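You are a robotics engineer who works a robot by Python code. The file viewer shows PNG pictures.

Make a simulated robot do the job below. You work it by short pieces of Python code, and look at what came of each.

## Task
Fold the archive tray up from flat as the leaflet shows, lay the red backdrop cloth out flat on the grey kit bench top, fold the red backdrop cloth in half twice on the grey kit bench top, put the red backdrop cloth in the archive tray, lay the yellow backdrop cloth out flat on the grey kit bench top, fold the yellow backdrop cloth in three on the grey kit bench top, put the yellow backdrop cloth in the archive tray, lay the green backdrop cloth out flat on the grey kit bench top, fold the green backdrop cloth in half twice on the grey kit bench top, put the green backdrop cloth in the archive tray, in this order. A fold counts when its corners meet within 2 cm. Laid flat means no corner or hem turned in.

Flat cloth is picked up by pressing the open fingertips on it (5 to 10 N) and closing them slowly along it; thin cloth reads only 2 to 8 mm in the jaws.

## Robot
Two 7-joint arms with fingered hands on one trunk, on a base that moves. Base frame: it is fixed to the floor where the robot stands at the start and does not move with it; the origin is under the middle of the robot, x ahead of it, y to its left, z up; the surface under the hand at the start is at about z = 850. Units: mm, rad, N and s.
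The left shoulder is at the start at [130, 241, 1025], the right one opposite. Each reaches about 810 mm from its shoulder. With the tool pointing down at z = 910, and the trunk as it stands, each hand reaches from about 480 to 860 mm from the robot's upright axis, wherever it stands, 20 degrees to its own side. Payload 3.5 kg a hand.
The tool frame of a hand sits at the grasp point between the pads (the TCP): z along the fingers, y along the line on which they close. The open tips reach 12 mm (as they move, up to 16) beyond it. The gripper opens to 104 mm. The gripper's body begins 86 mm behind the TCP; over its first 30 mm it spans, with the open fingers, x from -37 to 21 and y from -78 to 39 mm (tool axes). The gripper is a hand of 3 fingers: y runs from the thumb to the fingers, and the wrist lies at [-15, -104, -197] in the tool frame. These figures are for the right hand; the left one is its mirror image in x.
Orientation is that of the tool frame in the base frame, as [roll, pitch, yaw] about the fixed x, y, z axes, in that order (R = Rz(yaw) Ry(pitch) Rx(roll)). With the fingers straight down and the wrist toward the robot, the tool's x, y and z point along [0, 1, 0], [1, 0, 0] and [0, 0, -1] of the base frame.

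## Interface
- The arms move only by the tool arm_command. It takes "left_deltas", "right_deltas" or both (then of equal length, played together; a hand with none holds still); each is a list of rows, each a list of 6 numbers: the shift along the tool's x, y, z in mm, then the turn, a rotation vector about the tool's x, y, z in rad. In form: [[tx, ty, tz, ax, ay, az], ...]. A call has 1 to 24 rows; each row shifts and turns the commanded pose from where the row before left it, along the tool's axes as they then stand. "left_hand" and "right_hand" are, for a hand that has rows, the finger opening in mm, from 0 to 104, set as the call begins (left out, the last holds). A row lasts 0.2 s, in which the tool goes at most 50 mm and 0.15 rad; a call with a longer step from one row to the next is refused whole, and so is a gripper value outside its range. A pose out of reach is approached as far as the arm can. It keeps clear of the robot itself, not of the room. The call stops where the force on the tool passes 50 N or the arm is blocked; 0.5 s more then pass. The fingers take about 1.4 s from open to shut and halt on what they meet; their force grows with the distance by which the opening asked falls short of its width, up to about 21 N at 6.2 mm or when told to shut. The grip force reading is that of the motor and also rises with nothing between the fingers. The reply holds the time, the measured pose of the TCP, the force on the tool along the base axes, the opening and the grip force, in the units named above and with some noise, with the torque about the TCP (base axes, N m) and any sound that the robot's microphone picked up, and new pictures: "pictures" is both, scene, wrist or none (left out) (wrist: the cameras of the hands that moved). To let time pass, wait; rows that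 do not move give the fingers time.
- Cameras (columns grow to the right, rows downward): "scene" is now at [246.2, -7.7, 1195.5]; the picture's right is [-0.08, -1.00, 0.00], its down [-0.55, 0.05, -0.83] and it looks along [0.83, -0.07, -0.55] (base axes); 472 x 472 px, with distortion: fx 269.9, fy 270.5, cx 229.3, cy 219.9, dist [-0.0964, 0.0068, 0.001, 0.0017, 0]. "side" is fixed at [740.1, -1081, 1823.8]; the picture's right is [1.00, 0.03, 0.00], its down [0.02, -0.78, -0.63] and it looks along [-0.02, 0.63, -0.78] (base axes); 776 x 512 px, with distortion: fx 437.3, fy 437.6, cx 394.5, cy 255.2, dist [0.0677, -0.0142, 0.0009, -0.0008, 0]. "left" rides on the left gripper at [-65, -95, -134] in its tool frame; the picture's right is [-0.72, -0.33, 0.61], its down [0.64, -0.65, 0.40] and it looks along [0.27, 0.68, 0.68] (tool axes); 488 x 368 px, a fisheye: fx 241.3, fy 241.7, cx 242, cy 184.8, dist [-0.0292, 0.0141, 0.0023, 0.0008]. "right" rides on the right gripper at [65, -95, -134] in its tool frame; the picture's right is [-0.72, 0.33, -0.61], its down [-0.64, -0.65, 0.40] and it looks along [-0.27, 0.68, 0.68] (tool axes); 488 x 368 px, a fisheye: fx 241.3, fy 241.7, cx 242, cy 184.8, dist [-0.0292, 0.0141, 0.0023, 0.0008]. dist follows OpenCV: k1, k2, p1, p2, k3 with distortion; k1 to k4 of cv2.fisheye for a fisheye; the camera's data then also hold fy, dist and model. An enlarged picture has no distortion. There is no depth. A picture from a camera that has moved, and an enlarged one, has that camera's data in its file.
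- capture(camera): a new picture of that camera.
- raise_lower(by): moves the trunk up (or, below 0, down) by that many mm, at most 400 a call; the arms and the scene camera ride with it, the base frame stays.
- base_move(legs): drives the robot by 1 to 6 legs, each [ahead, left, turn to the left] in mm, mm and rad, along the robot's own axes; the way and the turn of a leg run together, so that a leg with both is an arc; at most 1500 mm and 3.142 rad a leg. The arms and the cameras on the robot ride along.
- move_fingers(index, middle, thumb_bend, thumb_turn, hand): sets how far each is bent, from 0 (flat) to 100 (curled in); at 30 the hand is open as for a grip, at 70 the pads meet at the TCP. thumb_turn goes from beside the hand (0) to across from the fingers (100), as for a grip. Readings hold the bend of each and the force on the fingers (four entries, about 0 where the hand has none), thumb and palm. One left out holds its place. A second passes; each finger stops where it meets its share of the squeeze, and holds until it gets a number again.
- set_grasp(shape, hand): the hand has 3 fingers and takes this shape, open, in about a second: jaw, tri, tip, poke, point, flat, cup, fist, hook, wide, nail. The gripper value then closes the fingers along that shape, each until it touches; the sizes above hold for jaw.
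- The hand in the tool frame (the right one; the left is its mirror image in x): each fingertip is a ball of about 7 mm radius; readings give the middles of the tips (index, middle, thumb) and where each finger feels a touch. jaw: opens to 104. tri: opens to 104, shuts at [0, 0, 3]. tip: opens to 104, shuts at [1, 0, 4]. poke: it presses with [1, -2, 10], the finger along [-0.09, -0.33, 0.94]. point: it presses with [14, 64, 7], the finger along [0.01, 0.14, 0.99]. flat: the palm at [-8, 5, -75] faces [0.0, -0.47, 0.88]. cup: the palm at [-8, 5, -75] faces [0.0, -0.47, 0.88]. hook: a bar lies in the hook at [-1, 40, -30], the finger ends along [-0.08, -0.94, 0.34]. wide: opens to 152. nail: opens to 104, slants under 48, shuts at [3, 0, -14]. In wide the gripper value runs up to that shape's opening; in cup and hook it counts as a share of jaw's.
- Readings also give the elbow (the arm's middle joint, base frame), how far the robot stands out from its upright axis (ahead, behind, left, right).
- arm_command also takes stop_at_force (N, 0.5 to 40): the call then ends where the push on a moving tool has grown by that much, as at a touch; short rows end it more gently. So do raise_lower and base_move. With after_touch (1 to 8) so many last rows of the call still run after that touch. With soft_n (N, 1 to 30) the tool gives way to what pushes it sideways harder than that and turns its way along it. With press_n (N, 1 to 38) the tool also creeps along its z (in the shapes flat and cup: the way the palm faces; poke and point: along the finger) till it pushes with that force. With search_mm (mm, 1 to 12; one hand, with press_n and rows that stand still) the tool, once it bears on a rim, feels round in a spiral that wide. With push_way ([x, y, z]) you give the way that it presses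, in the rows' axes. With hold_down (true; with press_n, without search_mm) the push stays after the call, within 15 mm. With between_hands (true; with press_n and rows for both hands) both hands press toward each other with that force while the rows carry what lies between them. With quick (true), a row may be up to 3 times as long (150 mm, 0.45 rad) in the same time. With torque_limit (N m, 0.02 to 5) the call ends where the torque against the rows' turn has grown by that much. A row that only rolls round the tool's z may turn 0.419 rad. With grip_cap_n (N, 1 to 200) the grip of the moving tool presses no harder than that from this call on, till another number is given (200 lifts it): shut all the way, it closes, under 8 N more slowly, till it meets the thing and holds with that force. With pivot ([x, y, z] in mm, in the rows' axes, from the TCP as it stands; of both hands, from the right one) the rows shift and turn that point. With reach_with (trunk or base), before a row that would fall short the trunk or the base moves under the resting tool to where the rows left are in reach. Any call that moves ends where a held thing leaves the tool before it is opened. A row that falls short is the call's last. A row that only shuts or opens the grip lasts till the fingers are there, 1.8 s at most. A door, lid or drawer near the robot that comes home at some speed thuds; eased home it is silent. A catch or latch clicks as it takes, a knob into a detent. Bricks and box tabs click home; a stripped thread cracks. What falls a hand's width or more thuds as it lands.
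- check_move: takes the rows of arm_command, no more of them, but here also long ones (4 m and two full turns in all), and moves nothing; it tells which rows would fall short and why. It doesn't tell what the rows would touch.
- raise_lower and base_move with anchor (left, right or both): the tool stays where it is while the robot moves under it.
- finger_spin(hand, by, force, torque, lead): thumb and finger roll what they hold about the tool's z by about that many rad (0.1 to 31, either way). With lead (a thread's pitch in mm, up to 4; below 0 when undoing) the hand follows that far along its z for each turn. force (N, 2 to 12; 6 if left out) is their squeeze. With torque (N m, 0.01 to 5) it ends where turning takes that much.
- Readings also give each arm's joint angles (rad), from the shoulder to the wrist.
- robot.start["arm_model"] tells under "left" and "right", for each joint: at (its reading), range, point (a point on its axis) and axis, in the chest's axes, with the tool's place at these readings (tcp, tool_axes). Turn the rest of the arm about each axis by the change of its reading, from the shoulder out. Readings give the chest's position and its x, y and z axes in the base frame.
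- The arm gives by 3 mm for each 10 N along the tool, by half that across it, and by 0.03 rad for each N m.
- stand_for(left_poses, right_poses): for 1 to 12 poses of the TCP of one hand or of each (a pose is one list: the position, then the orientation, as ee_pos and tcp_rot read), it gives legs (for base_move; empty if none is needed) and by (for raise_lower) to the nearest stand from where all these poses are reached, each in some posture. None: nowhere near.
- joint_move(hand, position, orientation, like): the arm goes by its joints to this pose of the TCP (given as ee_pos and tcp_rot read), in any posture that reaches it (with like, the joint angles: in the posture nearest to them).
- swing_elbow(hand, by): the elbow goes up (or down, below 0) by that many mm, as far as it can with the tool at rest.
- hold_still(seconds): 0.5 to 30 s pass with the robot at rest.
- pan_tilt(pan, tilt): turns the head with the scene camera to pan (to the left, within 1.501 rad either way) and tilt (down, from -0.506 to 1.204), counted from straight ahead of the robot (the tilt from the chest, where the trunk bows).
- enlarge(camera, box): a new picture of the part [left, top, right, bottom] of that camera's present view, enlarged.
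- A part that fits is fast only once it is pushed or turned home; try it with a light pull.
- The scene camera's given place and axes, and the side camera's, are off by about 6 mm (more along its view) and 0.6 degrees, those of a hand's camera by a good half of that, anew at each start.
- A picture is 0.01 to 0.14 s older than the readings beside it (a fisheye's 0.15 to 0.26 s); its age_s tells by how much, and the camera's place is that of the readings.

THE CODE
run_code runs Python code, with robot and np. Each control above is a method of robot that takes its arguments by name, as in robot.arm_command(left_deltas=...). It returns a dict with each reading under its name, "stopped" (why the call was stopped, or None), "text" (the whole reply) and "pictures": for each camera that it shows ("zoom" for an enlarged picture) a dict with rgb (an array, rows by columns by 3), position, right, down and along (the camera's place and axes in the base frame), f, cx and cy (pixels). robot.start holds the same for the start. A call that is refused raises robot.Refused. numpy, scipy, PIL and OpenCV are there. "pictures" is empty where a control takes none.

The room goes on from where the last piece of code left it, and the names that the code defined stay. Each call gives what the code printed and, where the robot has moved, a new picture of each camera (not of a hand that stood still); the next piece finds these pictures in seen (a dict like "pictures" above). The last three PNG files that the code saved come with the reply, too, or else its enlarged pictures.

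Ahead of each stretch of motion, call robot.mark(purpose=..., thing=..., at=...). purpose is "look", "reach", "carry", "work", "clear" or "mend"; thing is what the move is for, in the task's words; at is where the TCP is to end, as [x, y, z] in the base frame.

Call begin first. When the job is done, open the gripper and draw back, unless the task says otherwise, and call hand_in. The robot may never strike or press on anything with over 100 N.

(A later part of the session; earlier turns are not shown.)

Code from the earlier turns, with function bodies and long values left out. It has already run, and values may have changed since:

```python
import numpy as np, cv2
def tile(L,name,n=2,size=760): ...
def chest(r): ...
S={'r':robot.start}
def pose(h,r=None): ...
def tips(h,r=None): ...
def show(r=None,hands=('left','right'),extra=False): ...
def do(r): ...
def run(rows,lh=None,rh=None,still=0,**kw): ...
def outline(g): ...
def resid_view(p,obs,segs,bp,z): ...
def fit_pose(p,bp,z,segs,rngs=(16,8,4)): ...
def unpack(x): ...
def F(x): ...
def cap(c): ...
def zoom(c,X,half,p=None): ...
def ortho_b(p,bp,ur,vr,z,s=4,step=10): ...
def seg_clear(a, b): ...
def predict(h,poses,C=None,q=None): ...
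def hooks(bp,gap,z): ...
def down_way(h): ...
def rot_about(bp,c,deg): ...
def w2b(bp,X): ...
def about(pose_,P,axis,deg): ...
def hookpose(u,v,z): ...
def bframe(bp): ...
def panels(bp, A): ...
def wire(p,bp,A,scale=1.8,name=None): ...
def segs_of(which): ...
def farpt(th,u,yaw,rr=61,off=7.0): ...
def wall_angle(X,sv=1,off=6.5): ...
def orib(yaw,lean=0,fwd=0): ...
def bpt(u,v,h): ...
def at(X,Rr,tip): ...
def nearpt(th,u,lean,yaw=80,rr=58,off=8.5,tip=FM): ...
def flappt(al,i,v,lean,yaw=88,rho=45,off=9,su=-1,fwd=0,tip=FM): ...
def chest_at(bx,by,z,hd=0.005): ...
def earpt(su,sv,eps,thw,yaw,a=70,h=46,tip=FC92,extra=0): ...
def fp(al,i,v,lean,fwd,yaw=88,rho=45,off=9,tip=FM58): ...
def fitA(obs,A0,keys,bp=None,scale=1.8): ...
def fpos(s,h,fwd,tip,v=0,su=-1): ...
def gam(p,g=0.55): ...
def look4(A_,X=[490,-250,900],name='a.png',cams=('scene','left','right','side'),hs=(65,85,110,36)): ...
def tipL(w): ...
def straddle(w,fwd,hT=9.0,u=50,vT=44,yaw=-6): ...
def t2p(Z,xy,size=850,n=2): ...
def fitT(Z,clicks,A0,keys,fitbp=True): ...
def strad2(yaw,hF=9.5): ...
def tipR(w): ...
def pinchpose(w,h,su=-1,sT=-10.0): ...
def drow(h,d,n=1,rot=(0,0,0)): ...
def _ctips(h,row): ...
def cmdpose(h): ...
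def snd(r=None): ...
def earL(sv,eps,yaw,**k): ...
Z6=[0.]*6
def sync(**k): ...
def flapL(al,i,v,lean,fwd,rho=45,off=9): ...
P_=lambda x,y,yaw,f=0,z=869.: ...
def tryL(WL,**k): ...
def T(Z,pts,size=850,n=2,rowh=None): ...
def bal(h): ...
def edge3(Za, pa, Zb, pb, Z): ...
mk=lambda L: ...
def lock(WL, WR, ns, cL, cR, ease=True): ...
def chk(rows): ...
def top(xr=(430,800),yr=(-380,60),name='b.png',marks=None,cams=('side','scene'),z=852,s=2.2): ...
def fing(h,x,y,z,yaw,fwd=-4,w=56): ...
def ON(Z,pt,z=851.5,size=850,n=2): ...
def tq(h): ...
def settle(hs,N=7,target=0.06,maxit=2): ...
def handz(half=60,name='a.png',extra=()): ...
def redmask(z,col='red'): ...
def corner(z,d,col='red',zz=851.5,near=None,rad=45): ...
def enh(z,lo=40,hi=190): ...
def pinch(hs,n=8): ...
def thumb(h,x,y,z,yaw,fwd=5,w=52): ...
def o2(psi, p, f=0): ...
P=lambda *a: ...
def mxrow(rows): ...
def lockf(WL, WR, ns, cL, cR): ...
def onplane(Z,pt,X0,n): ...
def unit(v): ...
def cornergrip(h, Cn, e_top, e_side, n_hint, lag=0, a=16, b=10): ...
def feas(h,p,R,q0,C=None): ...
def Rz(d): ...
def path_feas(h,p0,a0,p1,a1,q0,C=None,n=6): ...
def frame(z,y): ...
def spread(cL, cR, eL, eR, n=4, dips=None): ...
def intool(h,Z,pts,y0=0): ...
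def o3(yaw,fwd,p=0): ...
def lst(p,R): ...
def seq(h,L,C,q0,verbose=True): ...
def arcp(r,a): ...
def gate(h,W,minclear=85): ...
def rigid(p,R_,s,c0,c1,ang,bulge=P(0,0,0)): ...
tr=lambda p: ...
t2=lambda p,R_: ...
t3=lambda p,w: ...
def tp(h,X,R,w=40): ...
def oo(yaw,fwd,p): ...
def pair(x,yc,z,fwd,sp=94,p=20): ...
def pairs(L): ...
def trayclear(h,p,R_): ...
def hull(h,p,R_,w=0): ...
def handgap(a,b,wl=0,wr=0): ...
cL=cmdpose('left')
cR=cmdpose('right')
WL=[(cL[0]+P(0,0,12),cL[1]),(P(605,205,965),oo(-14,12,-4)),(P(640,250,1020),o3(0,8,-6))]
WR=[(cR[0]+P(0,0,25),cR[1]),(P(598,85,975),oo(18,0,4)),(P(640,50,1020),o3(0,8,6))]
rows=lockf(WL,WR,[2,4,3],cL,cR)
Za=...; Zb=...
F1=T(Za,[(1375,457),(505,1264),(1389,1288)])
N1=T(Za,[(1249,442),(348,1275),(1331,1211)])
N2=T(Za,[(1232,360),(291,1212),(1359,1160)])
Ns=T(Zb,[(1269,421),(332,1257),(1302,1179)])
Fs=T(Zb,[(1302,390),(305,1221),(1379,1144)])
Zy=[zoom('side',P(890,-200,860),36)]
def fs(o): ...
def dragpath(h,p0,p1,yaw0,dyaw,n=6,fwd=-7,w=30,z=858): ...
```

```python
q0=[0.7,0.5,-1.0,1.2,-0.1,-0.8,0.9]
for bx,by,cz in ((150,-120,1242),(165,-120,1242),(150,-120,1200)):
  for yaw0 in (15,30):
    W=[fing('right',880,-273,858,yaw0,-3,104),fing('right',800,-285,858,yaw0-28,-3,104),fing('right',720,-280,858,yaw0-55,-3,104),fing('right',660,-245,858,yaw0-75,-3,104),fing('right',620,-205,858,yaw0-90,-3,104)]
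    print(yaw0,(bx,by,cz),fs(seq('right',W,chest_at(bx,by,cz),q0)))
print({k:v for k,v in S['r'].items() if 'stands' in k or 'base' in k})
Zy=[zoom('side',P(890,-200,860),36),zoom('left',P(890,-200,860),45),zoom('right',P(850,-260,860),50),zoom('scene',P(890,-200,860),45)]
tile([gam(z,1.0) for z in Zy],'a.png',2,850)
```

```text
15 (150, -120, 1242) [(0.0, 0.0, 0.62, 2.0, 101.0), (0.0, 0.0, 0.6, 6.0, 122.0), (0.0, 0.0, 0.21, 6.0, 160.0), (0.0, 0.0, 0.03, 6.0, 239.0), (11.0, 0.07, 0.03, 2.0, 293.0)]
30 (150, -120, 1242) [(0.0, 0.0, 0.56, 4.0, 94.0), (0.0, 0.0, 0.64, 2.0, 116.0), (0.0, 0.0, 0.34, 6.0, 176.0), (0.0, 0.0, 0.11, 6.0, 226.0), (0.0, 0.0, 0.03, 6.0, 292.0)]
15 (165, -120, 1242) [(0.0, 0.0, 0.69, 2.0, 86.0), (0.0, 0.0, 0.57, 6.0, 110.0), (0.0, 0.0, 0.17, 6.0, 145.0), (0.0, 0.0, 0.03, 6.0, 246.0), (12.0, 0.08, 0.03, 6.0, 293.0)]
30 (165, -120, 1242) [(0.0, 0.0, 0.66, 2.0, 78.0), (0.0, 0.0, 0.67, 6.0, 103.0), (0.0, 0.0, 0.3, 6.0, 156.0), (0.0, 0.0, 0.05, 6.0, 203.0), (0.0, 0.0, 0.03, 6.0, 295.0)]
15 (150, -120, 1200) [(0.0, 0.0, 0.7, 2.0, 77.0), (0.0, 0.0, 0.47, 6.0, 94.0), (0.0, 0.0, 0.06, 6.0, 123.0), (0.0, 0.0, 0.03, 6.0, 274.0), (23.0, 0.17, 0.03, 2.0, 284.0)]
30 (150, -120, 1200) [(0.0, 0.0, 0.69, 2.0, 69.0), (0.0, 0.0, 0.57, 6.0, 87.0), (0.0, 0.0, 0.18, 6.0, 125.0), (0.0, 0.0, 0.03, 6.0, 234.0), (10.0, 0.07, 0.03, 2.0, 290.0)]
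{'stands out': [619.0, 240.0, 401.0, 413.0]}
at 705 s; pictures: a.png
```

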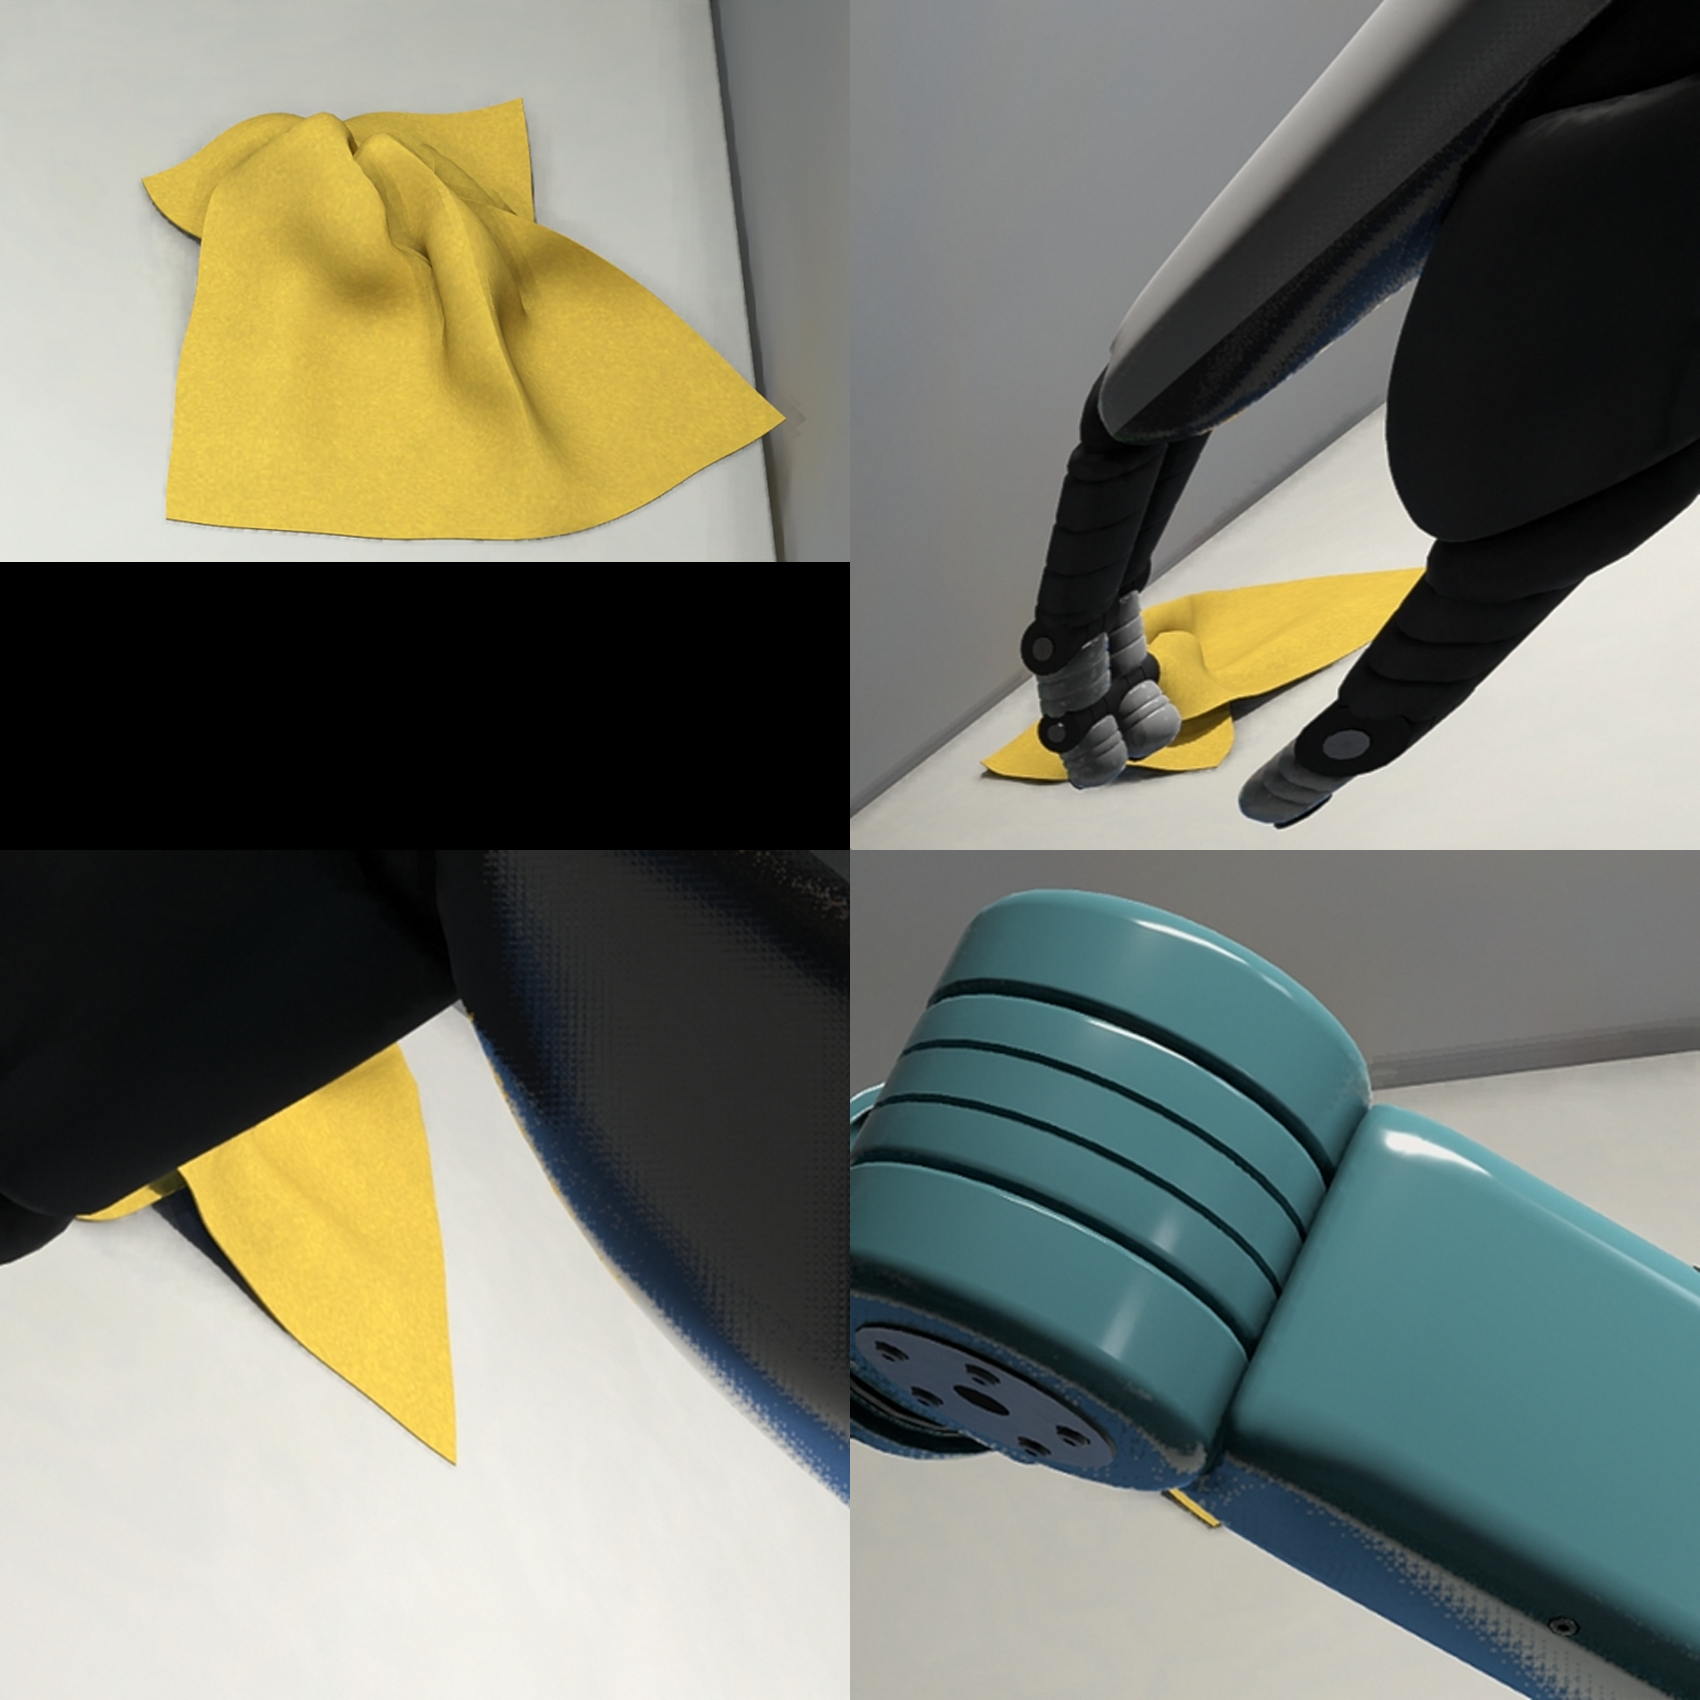

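```python
C=chest_at(135,-95,1242)
pR_,RR_=pose('right')
print(fs(seq('right',[(pR_+P(54,-234,0),RR_)],C,S['r']['right_joint angles'])))
f0=fing('right',880,-273,866,35,-3,104)
W=[(P(765,-250,960),oo(20,3,2)),(f0[0]+P(0,0,25),f0[1]),f0]
WD=[fing('right',800,-285,858,8,-3,104),fing('right',720,-275,858,-18,-3,104),fing('right',660,-245,858,-38,-3,104)]
o=seq('right',[(pR_+P(54,-234,0),RR_)]+W+WD,C,S['r']['right_joint angles']);print(fs(o))
if min(x[4] for x in o)>90 and max(x[0] for x in o)<1:
    robot.mark(purpose='reach',thing='yellow backdrop cloth',at=[float(v) for v in f0[0]])
    do(robot.base_move(legs=[[53,-234,0]]))
    show(S['r'])
    cL=cmdpose('left');cR=cmdpose('right')
    rows=lockf(None,W,[4,4,2],cL,cR) if False else lock(None,W,[4,4,2],cL,cR)
    print(chk(rows),gate('right',W+WD))
```

```text
[(0.0, 0.0, 0.45, 6.0, 141.0)]
[(0.0, 0.0, 0.45, 6.0, 141.0), (0.0, 0.0, 0.85, 6.0, 107.0), (2.0, 0.01, 0.2, 4.0, 114.0), (5.0, 0.02, 0.16, 4.0, 114.0), (49.0, 0.24, 0.03, 4.0, 158.0), (77.0, 0.41, 0.03, 4.0, 257.0), (0.0, 0.0, 0.11, 6.0, 163.0)]
at 705 s; pictures: none, as the robot has not moved
```

```python
C=chest_at(155,-100,1242)
f0=fing('right',878,-273,866,30,-3,104)
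W=[(P(770,-250,960),oo(18,3,2)),(f0[0]+P(0,0,25),f0[1]),f0]
WD=[fing('right',800,-285,858,4,-3,104),fing('right',725,-275,858,-20,-3,104),fing('right',672,-248,858,-38,-3,104)]
o=seq('right',[(pR_+P(74,-239,0),RR_)]+W+WD,C,S['r']['right_joint angles']);print(fs(o))
if min(x[4] for x in o)>90 and max(x[0] for x in o)<1:
    robot.mark(purpose='reach',thing='yellow backdrop cloth',at=[float(v) for v in f0[0]])
    do(robot.base_move(legs=[[73,-239,0]]))
    show(S['r'])
    cL=cmdpose('left');cR=cmdpose('right')
    rows=lock(None,W,[4,4,2],cL,cR)
    print(chk(rows),gate('right',W+WD))
    Zy=[zoom('side',P(890,-200,860),36),zoom('left',P(890,-200,860),55),zoom('right',P(880,-220,860),80),zoom('scene',P(890,-200,860),55)]
    tile([gam(z,1.0) for z in Zy],'a.png',2,850)
```

```text
[(0.0, 0.0, 0.45, 6.0, 123.0), (0.0, 0.0, 0.82, 6.0, 97.0), (0.0, 0.0, 0.73, 2.0, 82.0), (0.0, 0.0, 0.69, 4.0, 87.0), (0.0, 0.0, 0.75, 6.0, 101.0), (0.0, 0.0, 0.37, 6.0, 148.0), (0.0, 0.0, 0.11, 6.0, 181.0)]
at 705 s; pictures: none, as the robot has not moved
```

```python
C=chest_at(153,-72,1242)
o=seq('right',[(pR_+P(72,-211,0),RR_)]+W+WD,C,S['r']['right_joint angles']);print(fs(o))
if min(x[4] for x in o)>88 and max(x[0] for x in o)<1:
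    robot.mark(purpose='reach',thing='yellow backdrop cloth',at=[float(v) for v in f0[0]])
    do(robot.base_move(legs=[[71,-211,0]]))
    show(S['r'])
    cL=cmdpose('left');cR=cmdpose('right')
    rows=lock(None,W,[4,4,2],cL,cR)
    print(chk(rows),gate('right',W+WD))
    Zy=[zoom('side',P(890,-200,860),36),zoom('left',P(890,-200,860),55),zoom('right',P(880,-220,860),80),zoom('scene',P(890,-200,860),55)]
    tile([gam(z,1.0) for z in Zy],'a.png',2,850)
```

```text
[(0.0, 0.0, 0.45, 6.0, 135.0), (0.0, 0.0, 0.84, 6.0, 107.0), (0.0, 0.0, 0.73, 4.0, 95.0), (0.0, 0.0, 0.64, 4.0, 100.0), (0.0, 0.0, 0.77, 6.0, 112.0), (0.0, 0.0, 0.4, 6.0, 161.0), (0.0, 0.0, 0.13, 6.0, 194.0)]
t 707.4 stopped: None base [150.4, -66.4, 0.004]
  left [ 712.3   39.1 1018.5] z [ 0.1 -0.1 -1. ] y [ 1.  -0.   0.1] F [0.6, -0.4, 0.1] w 30.6 g 0.1 ff [0.1, 0.0, 0.2, 0.0, 0.0, 0.1]
  right [ 711.3 -157.8 1019.9] z [ 0.1  0.1 -1. ] y [ 1.  -0.   0.1] F [0.1, -0.6, -0.4] w 29.3 g 0.1 ff [0.0, 0.0, 0.0, 0.0, 0.0, 0.0]
   stops so far : 1, the hardest at 67 N
10 rows [(np.float64(34.7), np.float64(0.093))] every row is in reach
right fingertips at the last pose, as now bent (base frame): [[842.0, -284.0, 868.0], [851.0, -299.0, 868.0], [806.0, -311.0, 871.0]]
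right [(0.0, 0.0, 0.85, 6.0, 111.0), (0.0, 0.0, 0.64, 4.0, 102.0), (0.0, 0.0, 0.52, 4.0, 108.0), (0.0, 0.0, 0.78, 6.0, 117.0), (0.0, 0.0, 0.42, 6.0, 169.0), (0.0, 0.0, 0.15, 6.0, 204.0)]
True True
at 707 s; pictures: scene, right, left, side, a.png
```

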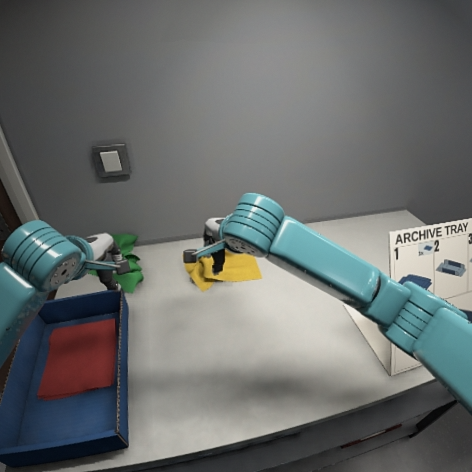

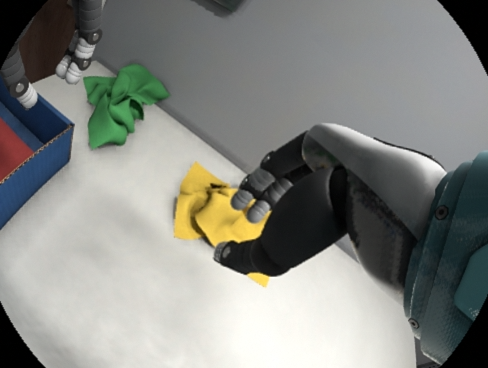

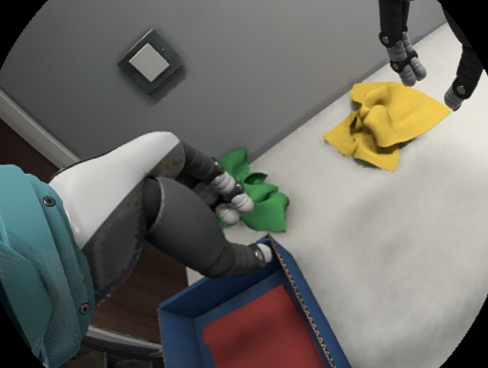

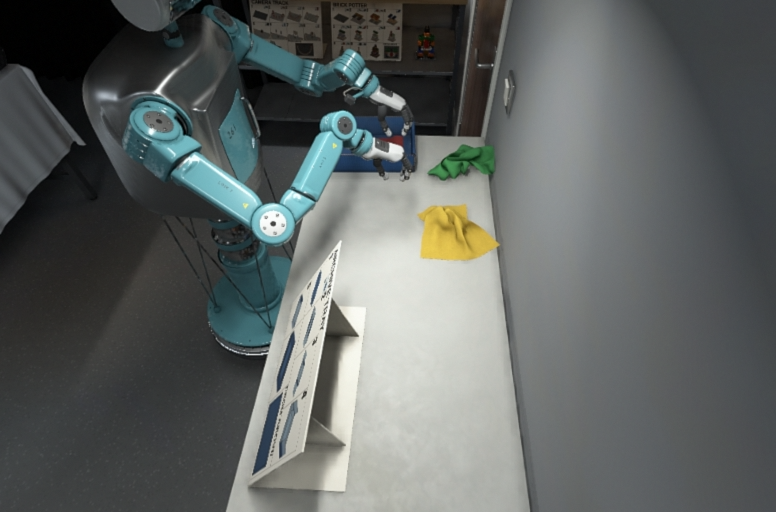

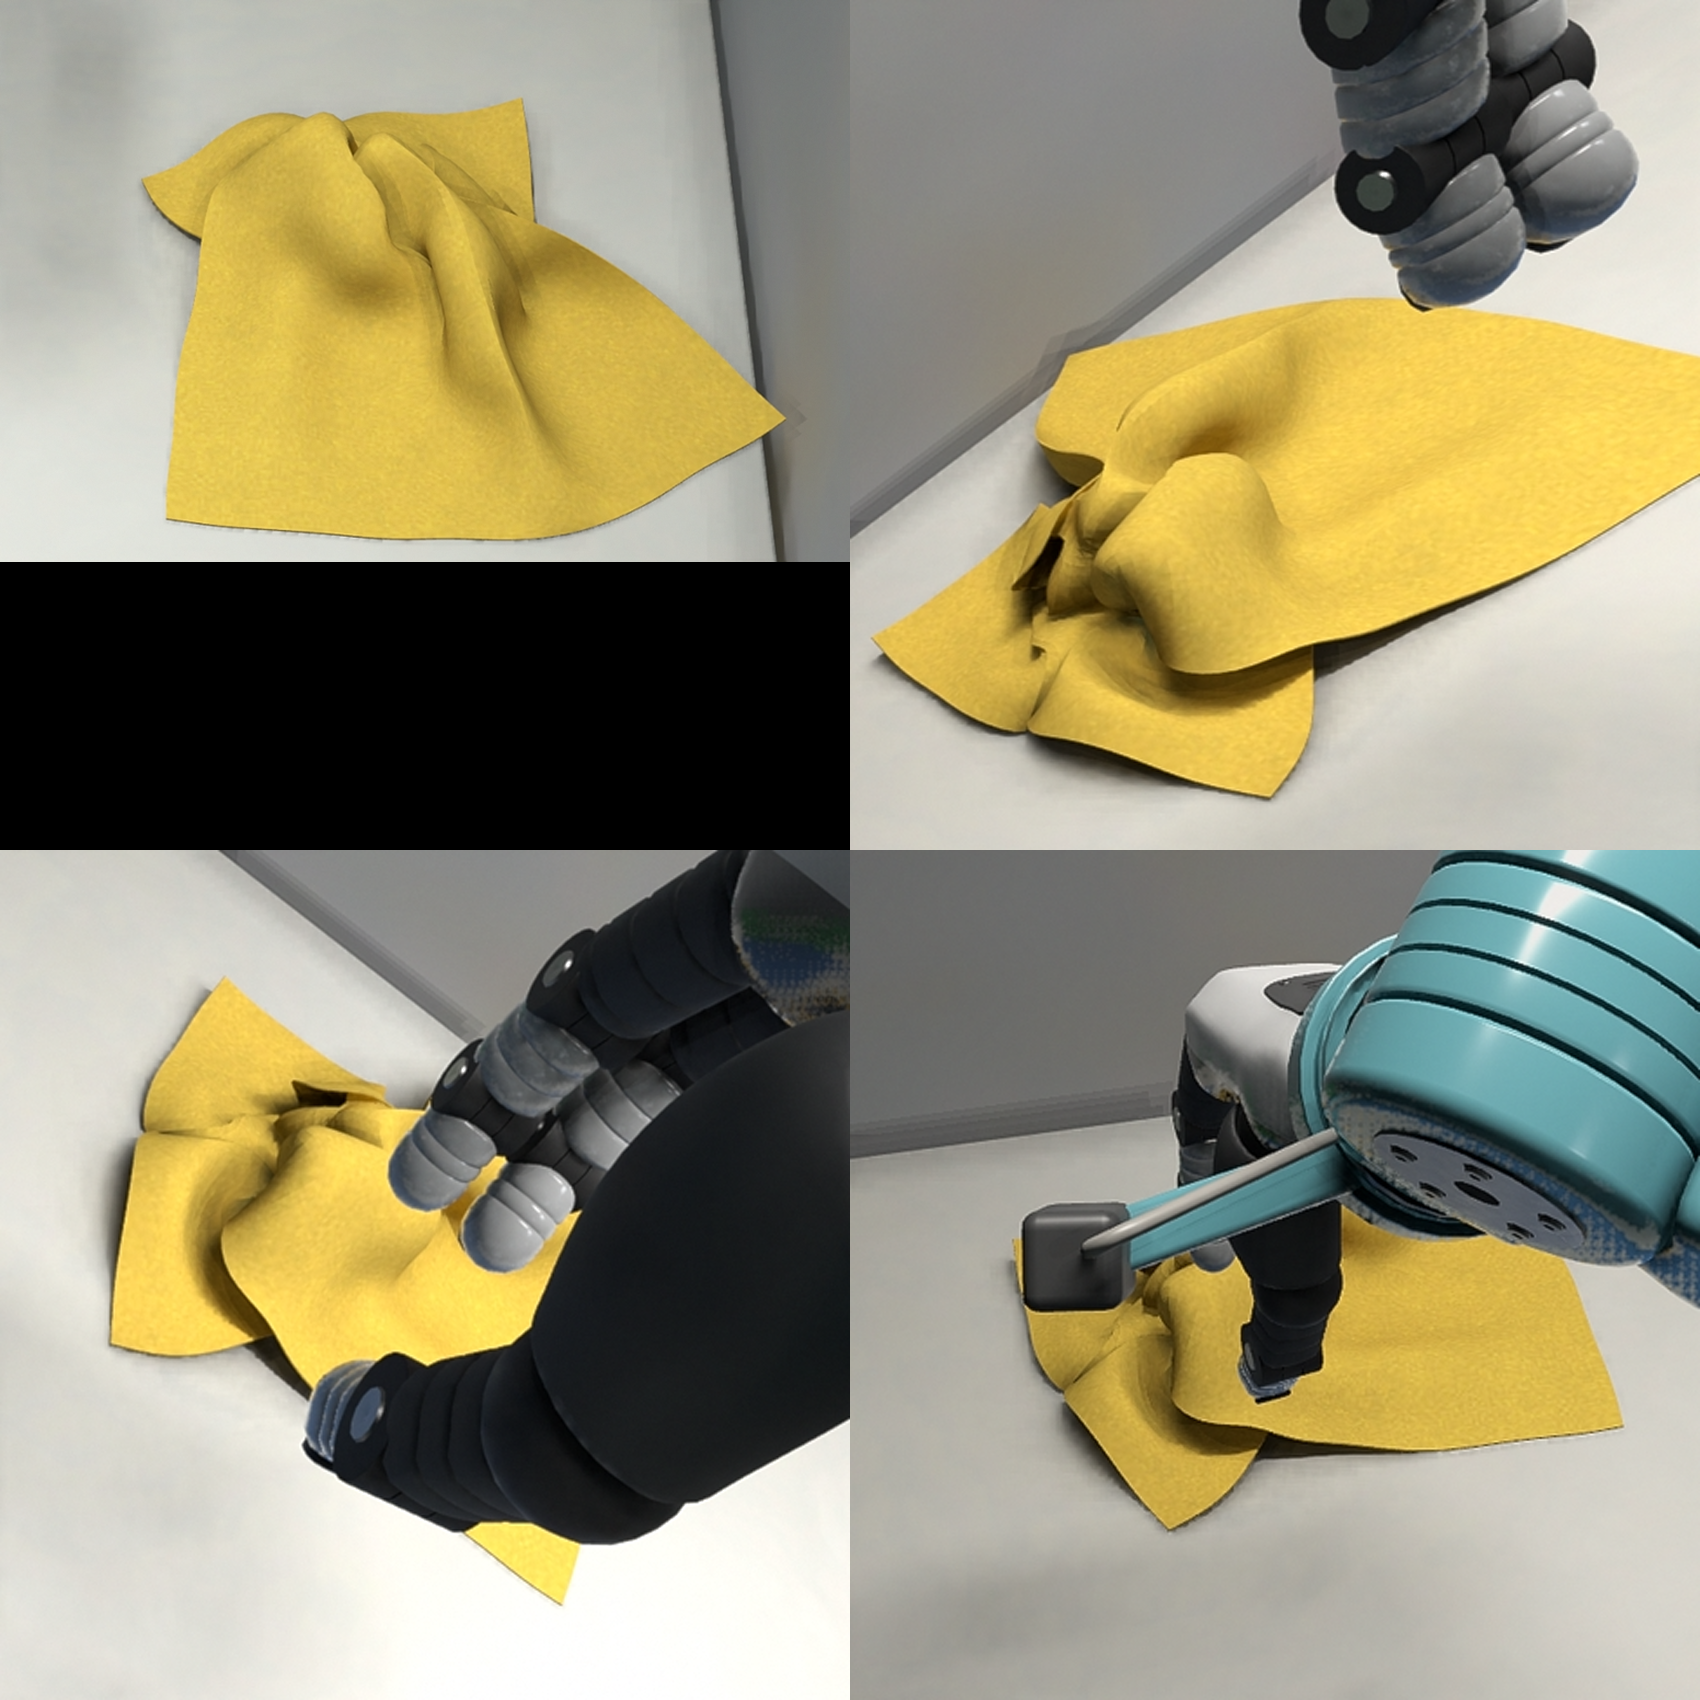

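```python
f0=fing('right',878,-273,862,30,-3,104)
W=[(P(770,-250,960),oo(18,3,2)),(f0[0]+P(0,0,25),f0[1]),f0]
rows=lock(None,W,[4,4,2],cL,cR)
run(rows,rh=104)
do(robot.arm_command(right_deltas=[Z6]*4,press_n=3))
show(S['r'],extra=True)
cR=cmdpose('right')
zf=np.mean([t[2] for t in tips('right')[:2]]) if False else (cR[0]+cR[1]@tipR(104)[1])[2]
print(zf,cR[0]+cR[1]@tipR(104)[1])
WD=[fing('right',800,-285,zf,4,-3,104),fing('right',725,-275,zf,-20,-3,104),fing('right',672,-248,zf,-38,-3,104)]
rows=lock(None,WD,[6,6,5],cL,cR)
if chk(rows) and S['r']['right_contact_force'][2]>0.8:
    robot.mark(purpose='carry',thing='yellow backdrop cloth',at=[float(v) for v in WD[-1][0]])
    run(rows,press_n=3)
    show(S['r'])
ZZ=top((560,1030),(-420,20),s=1.8)
```

```text
t 711.4 stopped: None base [150.6, -66.9, 0.004]
  left [ 712.2   39.2 1018.5] z [ 0.1 -0.1 -1. ] y [ 1.  -0.   0.1] F [-1.1, 0.1, -0.7] w 30.6 g 0.1 ff [0.0, 0.0, 0.2, 0.0, 0.0, 0.0]
    q [0.908, 0.367, -0.712, 1.868, 0.356, -1.571, 0.822] elbow [426.2, 268.2, 1055.9] tips [[734.3, 32.7, 1018.0], [734.1, 50.2, 1016.3], [689.4, 38.2, 1012.3]]
  right [ 827.  -301.5  864. ] z [-0. -0. -1.] y [ 0.9  0.5 -0.1] F [0.3, 0.5, 1.1] w 97.1 g 0.1 ff [0.0, 0.0, 0.0, 0.0, 0.1, 0.0]
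    q [1.204, 0.269, -0.822, 0.489, 1.14, -0.899, -0.55] elbow [479.7, -369.4, 1125.8] tips [[869.8, -268.8, 857.3], [883.3, -282.4, 857.9], [776.6, -330.9, 865.8]]
   left_mean force : [-0.08, -0.08, -0.45]
   right_mean force : [0.28, -0.23, 0.32]
   right joints allow a turn about the tool's z of : [1.222, 0.0]
   stops so far : 1, the hardest at 67 N
856.9839060376022 [ 878.7 -273.8  857. ]
17 rows [(np.float64(15.3), np.float64(0.078))] every row is in reach
right fingertips at the last pose, as now bent (base frame): [[673.0, -238.0, 857.0], [667.0, -254.0, 857.0], [581.0, -173.0, 866.0]]
t 717.5 stopped: None base [150.6, -66.9, 0.004]
  left [ 712.3   39.3 1018.4] z [ 0.1 -0.1 -1. ] y [ 1.  -0.   0.1] F [-0.6, 0.5, -0.1] w 30.6 g 0.1 ff [0.0, 0.1, 0.0, 0.1, 0.0, 0.1]
  right [ 627.8 -209.9  864.6] z [-0.  0. -1.] y [ 0.8 -0.6 -0.1] F [0.7, -0.6, 1.3] w 97.3 g 0.1 ff [0.0, 0.0, 0.0, 0.0, 0.0, 0.0]
   right joints allow a turn about the tool's z of : [0.175, -4.189]
   stops so far : 1, the hardest at 67 N
at 721 s; pictures: scene, right, side, b.png
```

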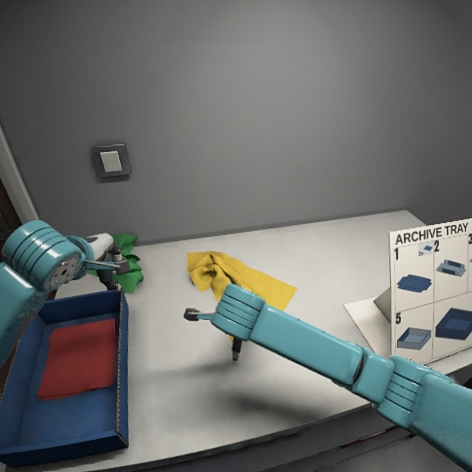

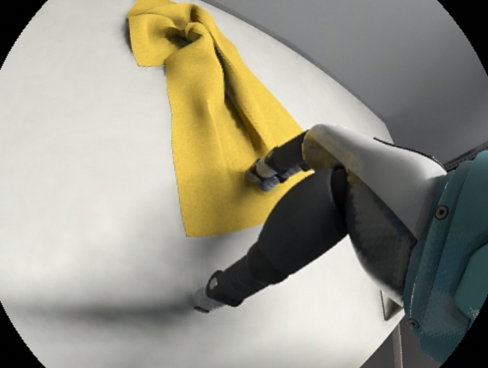

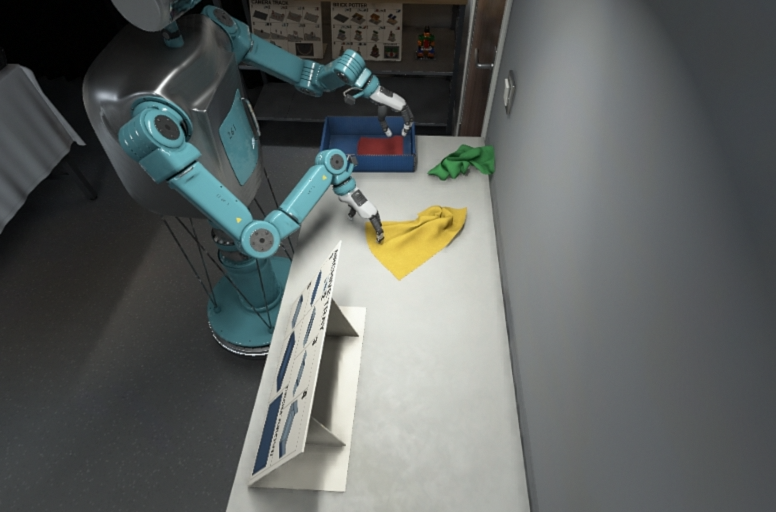

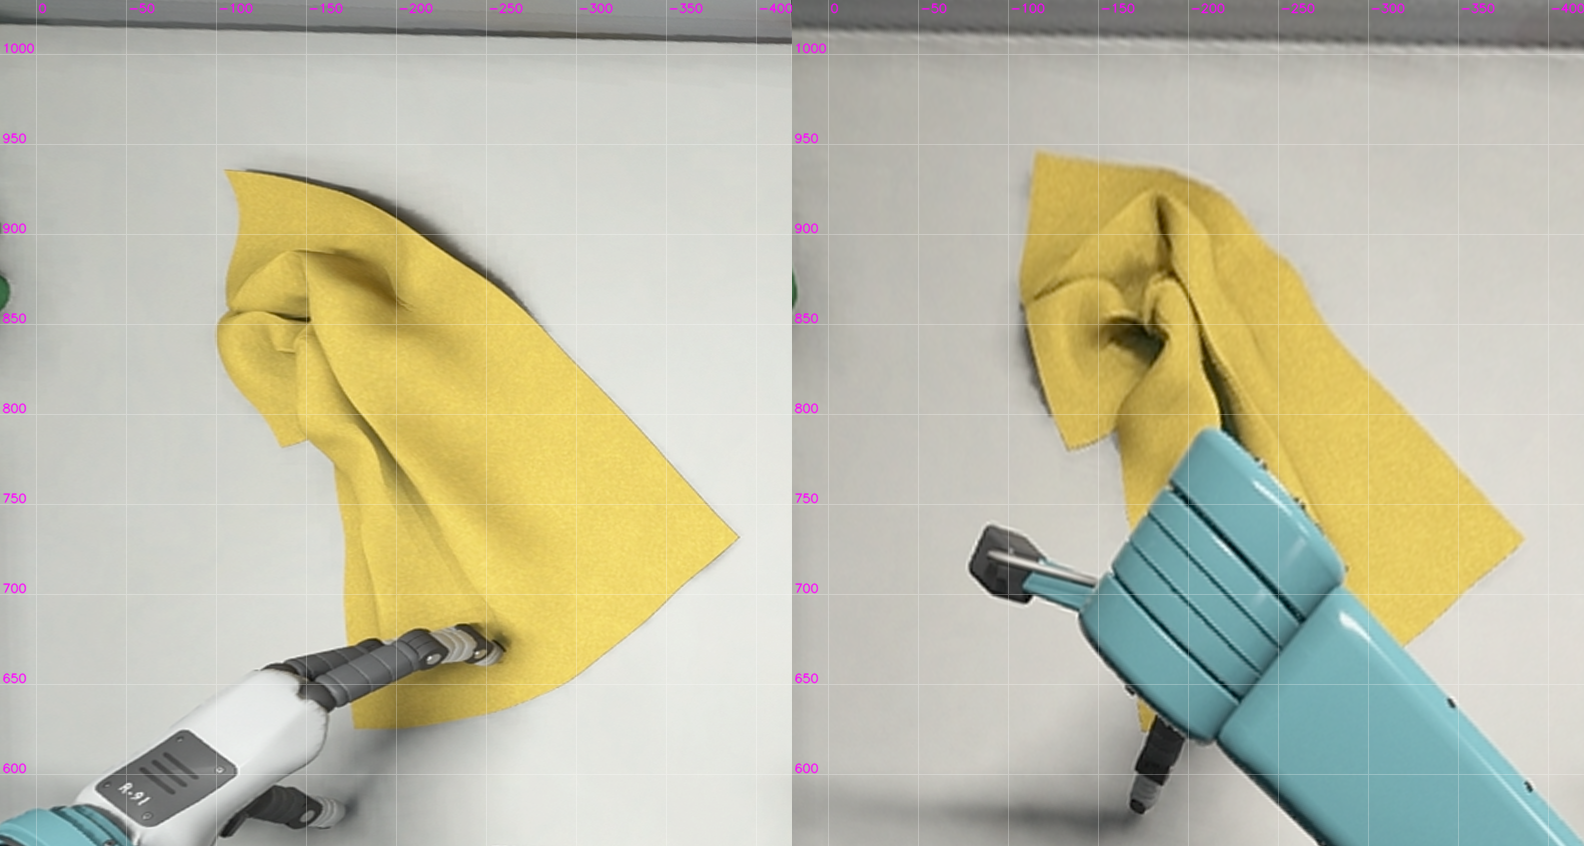

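```python
qL=[0.54,0.43,-0.78,1.7,-0.13,-0.54,1.18];qR=[0.7,0.52,-1.0,1.7,-0.29,-0.6,1.5]
yl,yr=-58,-266
def both(LL,LR,C):
    a=seq('left',LL,C,qL);b=seq('right',LR,C,qR)
    return ' L '+' '.join('%d/%.2f(%d)'%(x[0],x[2],x[3]) for x in a)+'\n   R '+' '.join('%d/%.2f(%d)c%d'%(x[0],x[2],x[3],x[4]) for x in b)
for bx,by,cz in ((0,-67,1242),(25,-67,1242),(25,-110,1242),(45,-110,1242),(45,-110,1290),(25,-140,1242)):
    C=chest_at(bx,by,cz);L_={}
    for h,y,s in (('left',yl,-1),('right',yr,1)):
        L_[h]=[fing(h,447,y,857,15*s,-7,40),tp(h,[372,y,866],oo(6*s,30,10*s)),tp(h,[385,y,815],o3(0,59,20*s)),(P(432,y,866),o3(0,59,20*s)),(P(520,y,1020),o3(0,25,20*s)),(P(640,y,1210),o3(0,25,20*s)),(P(805,y,1190),o3(0,30,20*s)),(P(700,y,1080),o3(0,30,20*s)),(P(480,y,869),o3(0,45,20*s))]
    print((bx,by,cz),'\n  ',both(L_['left'],L_['right'],C))
```

```text
(0, -67, 1242) 
    L 0/0.42(6) 0/0.39(4) 0/0.72(6) 0/0.79(6) 0/0.43(4) 0/0.72(2) 5/0.18(4) 0/0.56(2) 0/0.76(4)
   R 0/0.39(4)c207 0/0.21(4)c221 0/0.42(7)c215 0/0.45(7)c203 0/0.29(4)c205 0/0.79(4)c227 0/0.60(4)c211 0/1.02(4)c160 0/0.63(4)c188
(25, -67, 1242) 
    L 0/0.38(6) 0/0.35(4) 0/0.66(6) 0/0.73(6) 0/0.35(4) 0/0.69(6) 0/0.41(2) 0/0.68(2) 0/0.70(4)
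   R 0/0.30(4)c207 0/0.17(4)c221 0/0.44(7)c215 0/0.47(7)c203 0/0.20(4)c205 0/0.67(4)c227 0/0.89(4)c203 0/0.89(4)c160 0/0.57(4)c188
(25, -110, 1242) 
    L 0/0.42(6) 0/0.27(4) 0/0.72(6) 0/0.74(4) 0/0.27(4) 0/0.74(4) 0/0.55(2) 0/0.81(2) 0/0.63(4)
   R 0/0.32(4)c207 0/0.16(4)c221 0/0.56(7)c215 0/0.60(7)c203 0/0.19(4)c205 0/0.66(4)c227 0/0.84(2)c199 0/0.88(4)c160 0/0.56(4)c188
(45, -110, 1242) 
    L 0/0.38(6) 0/0.24(4) 0/0.68(6) 0/0.71(4) 0/0.20(4) 0/0.65(4) 0/0.62(2) 0/0.85(2) 0/0.59(4)
   R 0/0.25(4)c207 0/0.13(4)c221 0/0.57(7)c215 0/0.61(7)c203 0/0.12(4)c205 0/0.57(4)c227 0/0.92(2)c193 0/0.78(4)c160 0/0.51(4)c188
(45, -110, 1290) 
    L 0/0.54(4) 0/0.42(4) 0/0.62(7) 0/0.68(7) 0/0.33(4) 0/0.67(4) 0/0.62(2) 0/0.84(2) 0/0.80(7)
   R 0/0.41(4)c207 0/0.33(4)c221 0/0.43(7)c215 0/0.47(7)c203 0/0.24(4)c205 0/0.59(4)c227 0/0.90(2)c207 0/0.88(4)c160 0/0.57(7)c188
(25, -140, 1242) 
    L 0/0.40(4) 0/0.22(4) 0/0.72(7) 0/0.71(4) 0/0.24(4) 0/0.71(4) 0/0.63(2) 0/0.90(2) 0/0.60(4)
   R 0/0.34(4)c207 0/0.18(4)c221 0/0.63(7)c215 0/0.67(7)c203 0/0.20(4)c205 0/0.67(4)c227 0/0.78(2)c196 0/0.89(4)c160 0/0.56(4)c188
at 721 s; pictures: none, as the robot has not moved
```

```python
cL=cmdpose('left');cR=cmdpose('right')
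fl=fing('left',671,-199,861,-18,-6,40);fr=fing('right',749,-341,861,18,-6,40)
WL=[(P(680,-60,985),oo(-6,3,-3)),(fl[0]+P(0,8,35),fl[1]),fl]
WR=[(cR[0]+P(8,-14,28),oo(-30,-4,0)),(fr[0]+P(-8,10,30),fr[1]),fr]
e1=fing('left',590,-62,857,-18,-6,40);e2=fing('right',588,-256,857,-12,-6,40)
m1=fing('left',632,-135,857,-18,-6,40);m2=fing('right',660,-308,857,0,-6,40)
print(gate('right',WR+[m2,e2],80),fs(seq('left',WL+[m1,e1],chest(S['r']),S['r']['left_joint angles'])))
print([(trayclear('left',*a),handgap(a,b,40,40)) for a,b in zip(WL+[m1,e1],WR+[m2,e2])])
rows=lockf(WL,WR,[3,6,3],cL,cR);print(chk(rows))
```

```text
right [(0.0, 0.0, 0.17, 6.0, 159.0), (0.0, 0.0, 0.77, 6.0, 73.0), (0.0, 0.0, 0.86, 6.0, 62.0), (0.0, 0.0, 0.61, 6.0, 132.0), (0.0, 0.0, 0.32, 6.0, 191.0)]
False [(0.0, 0.0, 0.37, 6.0, 431.0), (0.0, 0.0, 0.22, 2.0, 313.0), (0.0, 0.0, 0.19, 2.0, 310.0), (0.0, 0.0, 0.43, 2.0, 365.0), (0.0, 0.0, 0.45, 6.0, 427.0)]
[((101.7, 2, 2), (25.2, 15, 14)), ((204.0, 12, 2), (62.7, 15, 15)), ((196.4, 12, 2), (69.5, 15, 15)), ((136.2, 12, 2), (44.1, 15, 15)), ((71.8, 5, 2), (38.3, 15, 15))]
16 rows [(np.float64(30.5), np.float64(0.044)), (np.float64(22.8), np.float64(0.145))] every row is in reach
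left fingertips at the last pose, as now bent (base frame): [[663.0, -205.0, 861.0], [668.0, -189.0, 861.0], [622.0, -187.0, 867.0]]
right fingertips at the last pose, as now bent (base frame): [[774.0, -323.0, 858.0], [781.0, -340.0, 858.0], [666.0, -364.0, 873.0]]
True
at 727 s; pictures: scene, side
```

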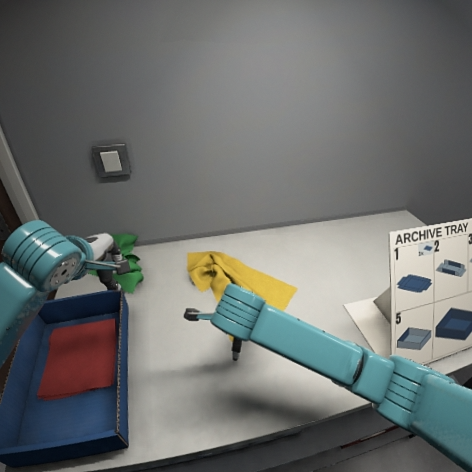

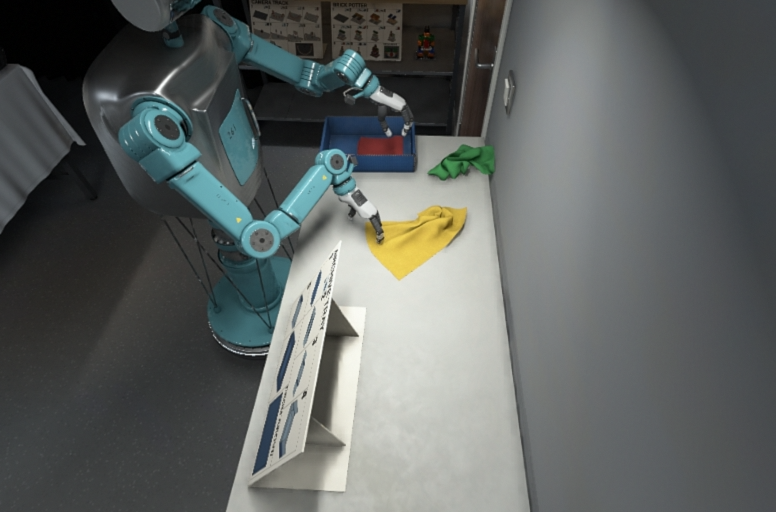

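```python
fl=fing('left',671,-199,861,-25,-6,40);fr=fing('right',741,-331,861,-3,-6,40)
WL=[(P(690,-10,1000),oo(-4,5,-5)),(fl[0]+P(0,25,45),fl[1]),fl]
WR=[(cR[0]+P(14,-22,28),oo(-30,-4,0)),(fr[0]+P(-8,10,30),fr[1]),fr]
e1=fing('left',590,-55,857,-25,-6,40);e2=fing('right',588,-236,857,-20,-6,40)
m1=fing('left',632,-130,857,-25,-6,40);m2=fing('right',657,-292,857,-12,-6,40)
ok=gate('right',WR+[m2,e2],85);print(fs(seq('left',WL+[m1,e1],chest(S['r']),S['r']['left_joint angles'])))
G_=[(trayclear('left',*a),handgap(a,b,40,40)) for a,b in zip(WL+[m1,e1],WR+[m2,e2])];print(G_)
rows=lockf(WL,WR,[3,6,3],cL,cR)
if ok and min(g[1][0] for g in G_)>15 and chk(rows):
    robot.mark(purpose='reach',thing='yellow backdrop cloth',at=[float(v) for v in fl[0]])
    run(rows,lh=40,rh=40)
    do(robot.arm_command(left_deltas=[Z6]*5,right_deltas=[Z6]*5,press_n=3))
    show(S['r'],extra=True)
```

```text
right [(0.0, 0.0, 0.19, 6.0, 158.0), (0.0, 0.0, 0.64, 6.0, 105.0), (0.0, 0.0, 0.74, 6.0, 95.0), (0.0, 0.0, 0.49, 6.0, 146.0), (0.0, 0.0, 0.22, 6.0, 182.0)]
[(0.0, 0.0, 0.4, 6.0, 481.0), (0.0, 0.0, 0.3, 2.0, 335.0), (0.0, 0.0, 0.22, 2.0, 317.0), (0.0, 0.0, 0.47, 2.0, 374.0), (0.0, 0.0, 0.52, 6.0, 438.0)]
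[((74.9, 2, 2), (84.4, 15, 15)), ((184.7, 5, 2), (57.5, 12, 15)), ((189.2, 12, 2), (44.0, 12, 15)), ((125.0, 12, 2), (41.3, 15, 15)), ((56.9, 5, 2), (37.7, 15, 15))]
12 rows [(np.float64(35.9), np.float64(0.097)), (np.float64(22.3), np.float64(0.106))] every row is in reach
left fingertips at the last pose, as now bent (base frame): [[662.0, -205.0, 861.0], [669.0, -189.0, 861.0], [624.0, -181.0, 867.0]]
right fingertips at the last pose, as now bent (base frame): [[771.0, -323.0, 858.0], [772.0, -341.0, 858.0], [655.0, -323.0, 873.0]]
t 733.9 stopped: None base [150.6, -66.9, 0.004]
  left [ 645.2 -190.6  865. ] z [-0.1  0.  -1. ] y [ 0.9 -0.4 -0.1] F [0.6, 0.3, 3.4] w 39.9 g 0.1 ff [0.0, 0.0, 0.0, 0.1, 0.0, 0.0]
    q [1.084, -0.112, -1.335, 1.175, 0.527, -1.208, 0.843] elbow [453.6, 110.3, 1082.4] tips [[666.3, -207.1, 857.9], [673.9, -192.3, 858.2], [619.5, -178.0, 864.5]]
  right [ 713.7 -326.8  864.2] z [-0.1  0.  -1. ] y [ 1.  -0.1 -0.1] F [0.0, 0.6, 3.6] w 40.7 g 0.0 ff [0.0, 0.0, 0.1, 0.0, 0.0, 0.0]
    q [0.784, 0.63, -0.761, 1.538, 0.559, -1.25, 0.66] elbow [384.0, -470.6, 1054.4] tips [[740.4, -322.0, 857.2], [739.6, -338.8, 858.9], [686.2, -325.5, 864.0]]
   left_mean force : [0.42, 0.0, 1.31]
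   right_mean force : [0.71, 0.09, 1.69]
   left joints allow a turn about the tool's z of : [1.222, -0.698]
   right joints allow a turn about the tool's z of : [1.745, -1.571]
   stops so far : 1, the hardest at 67 N
at 734 s; pictures: scene, right, left, side
```

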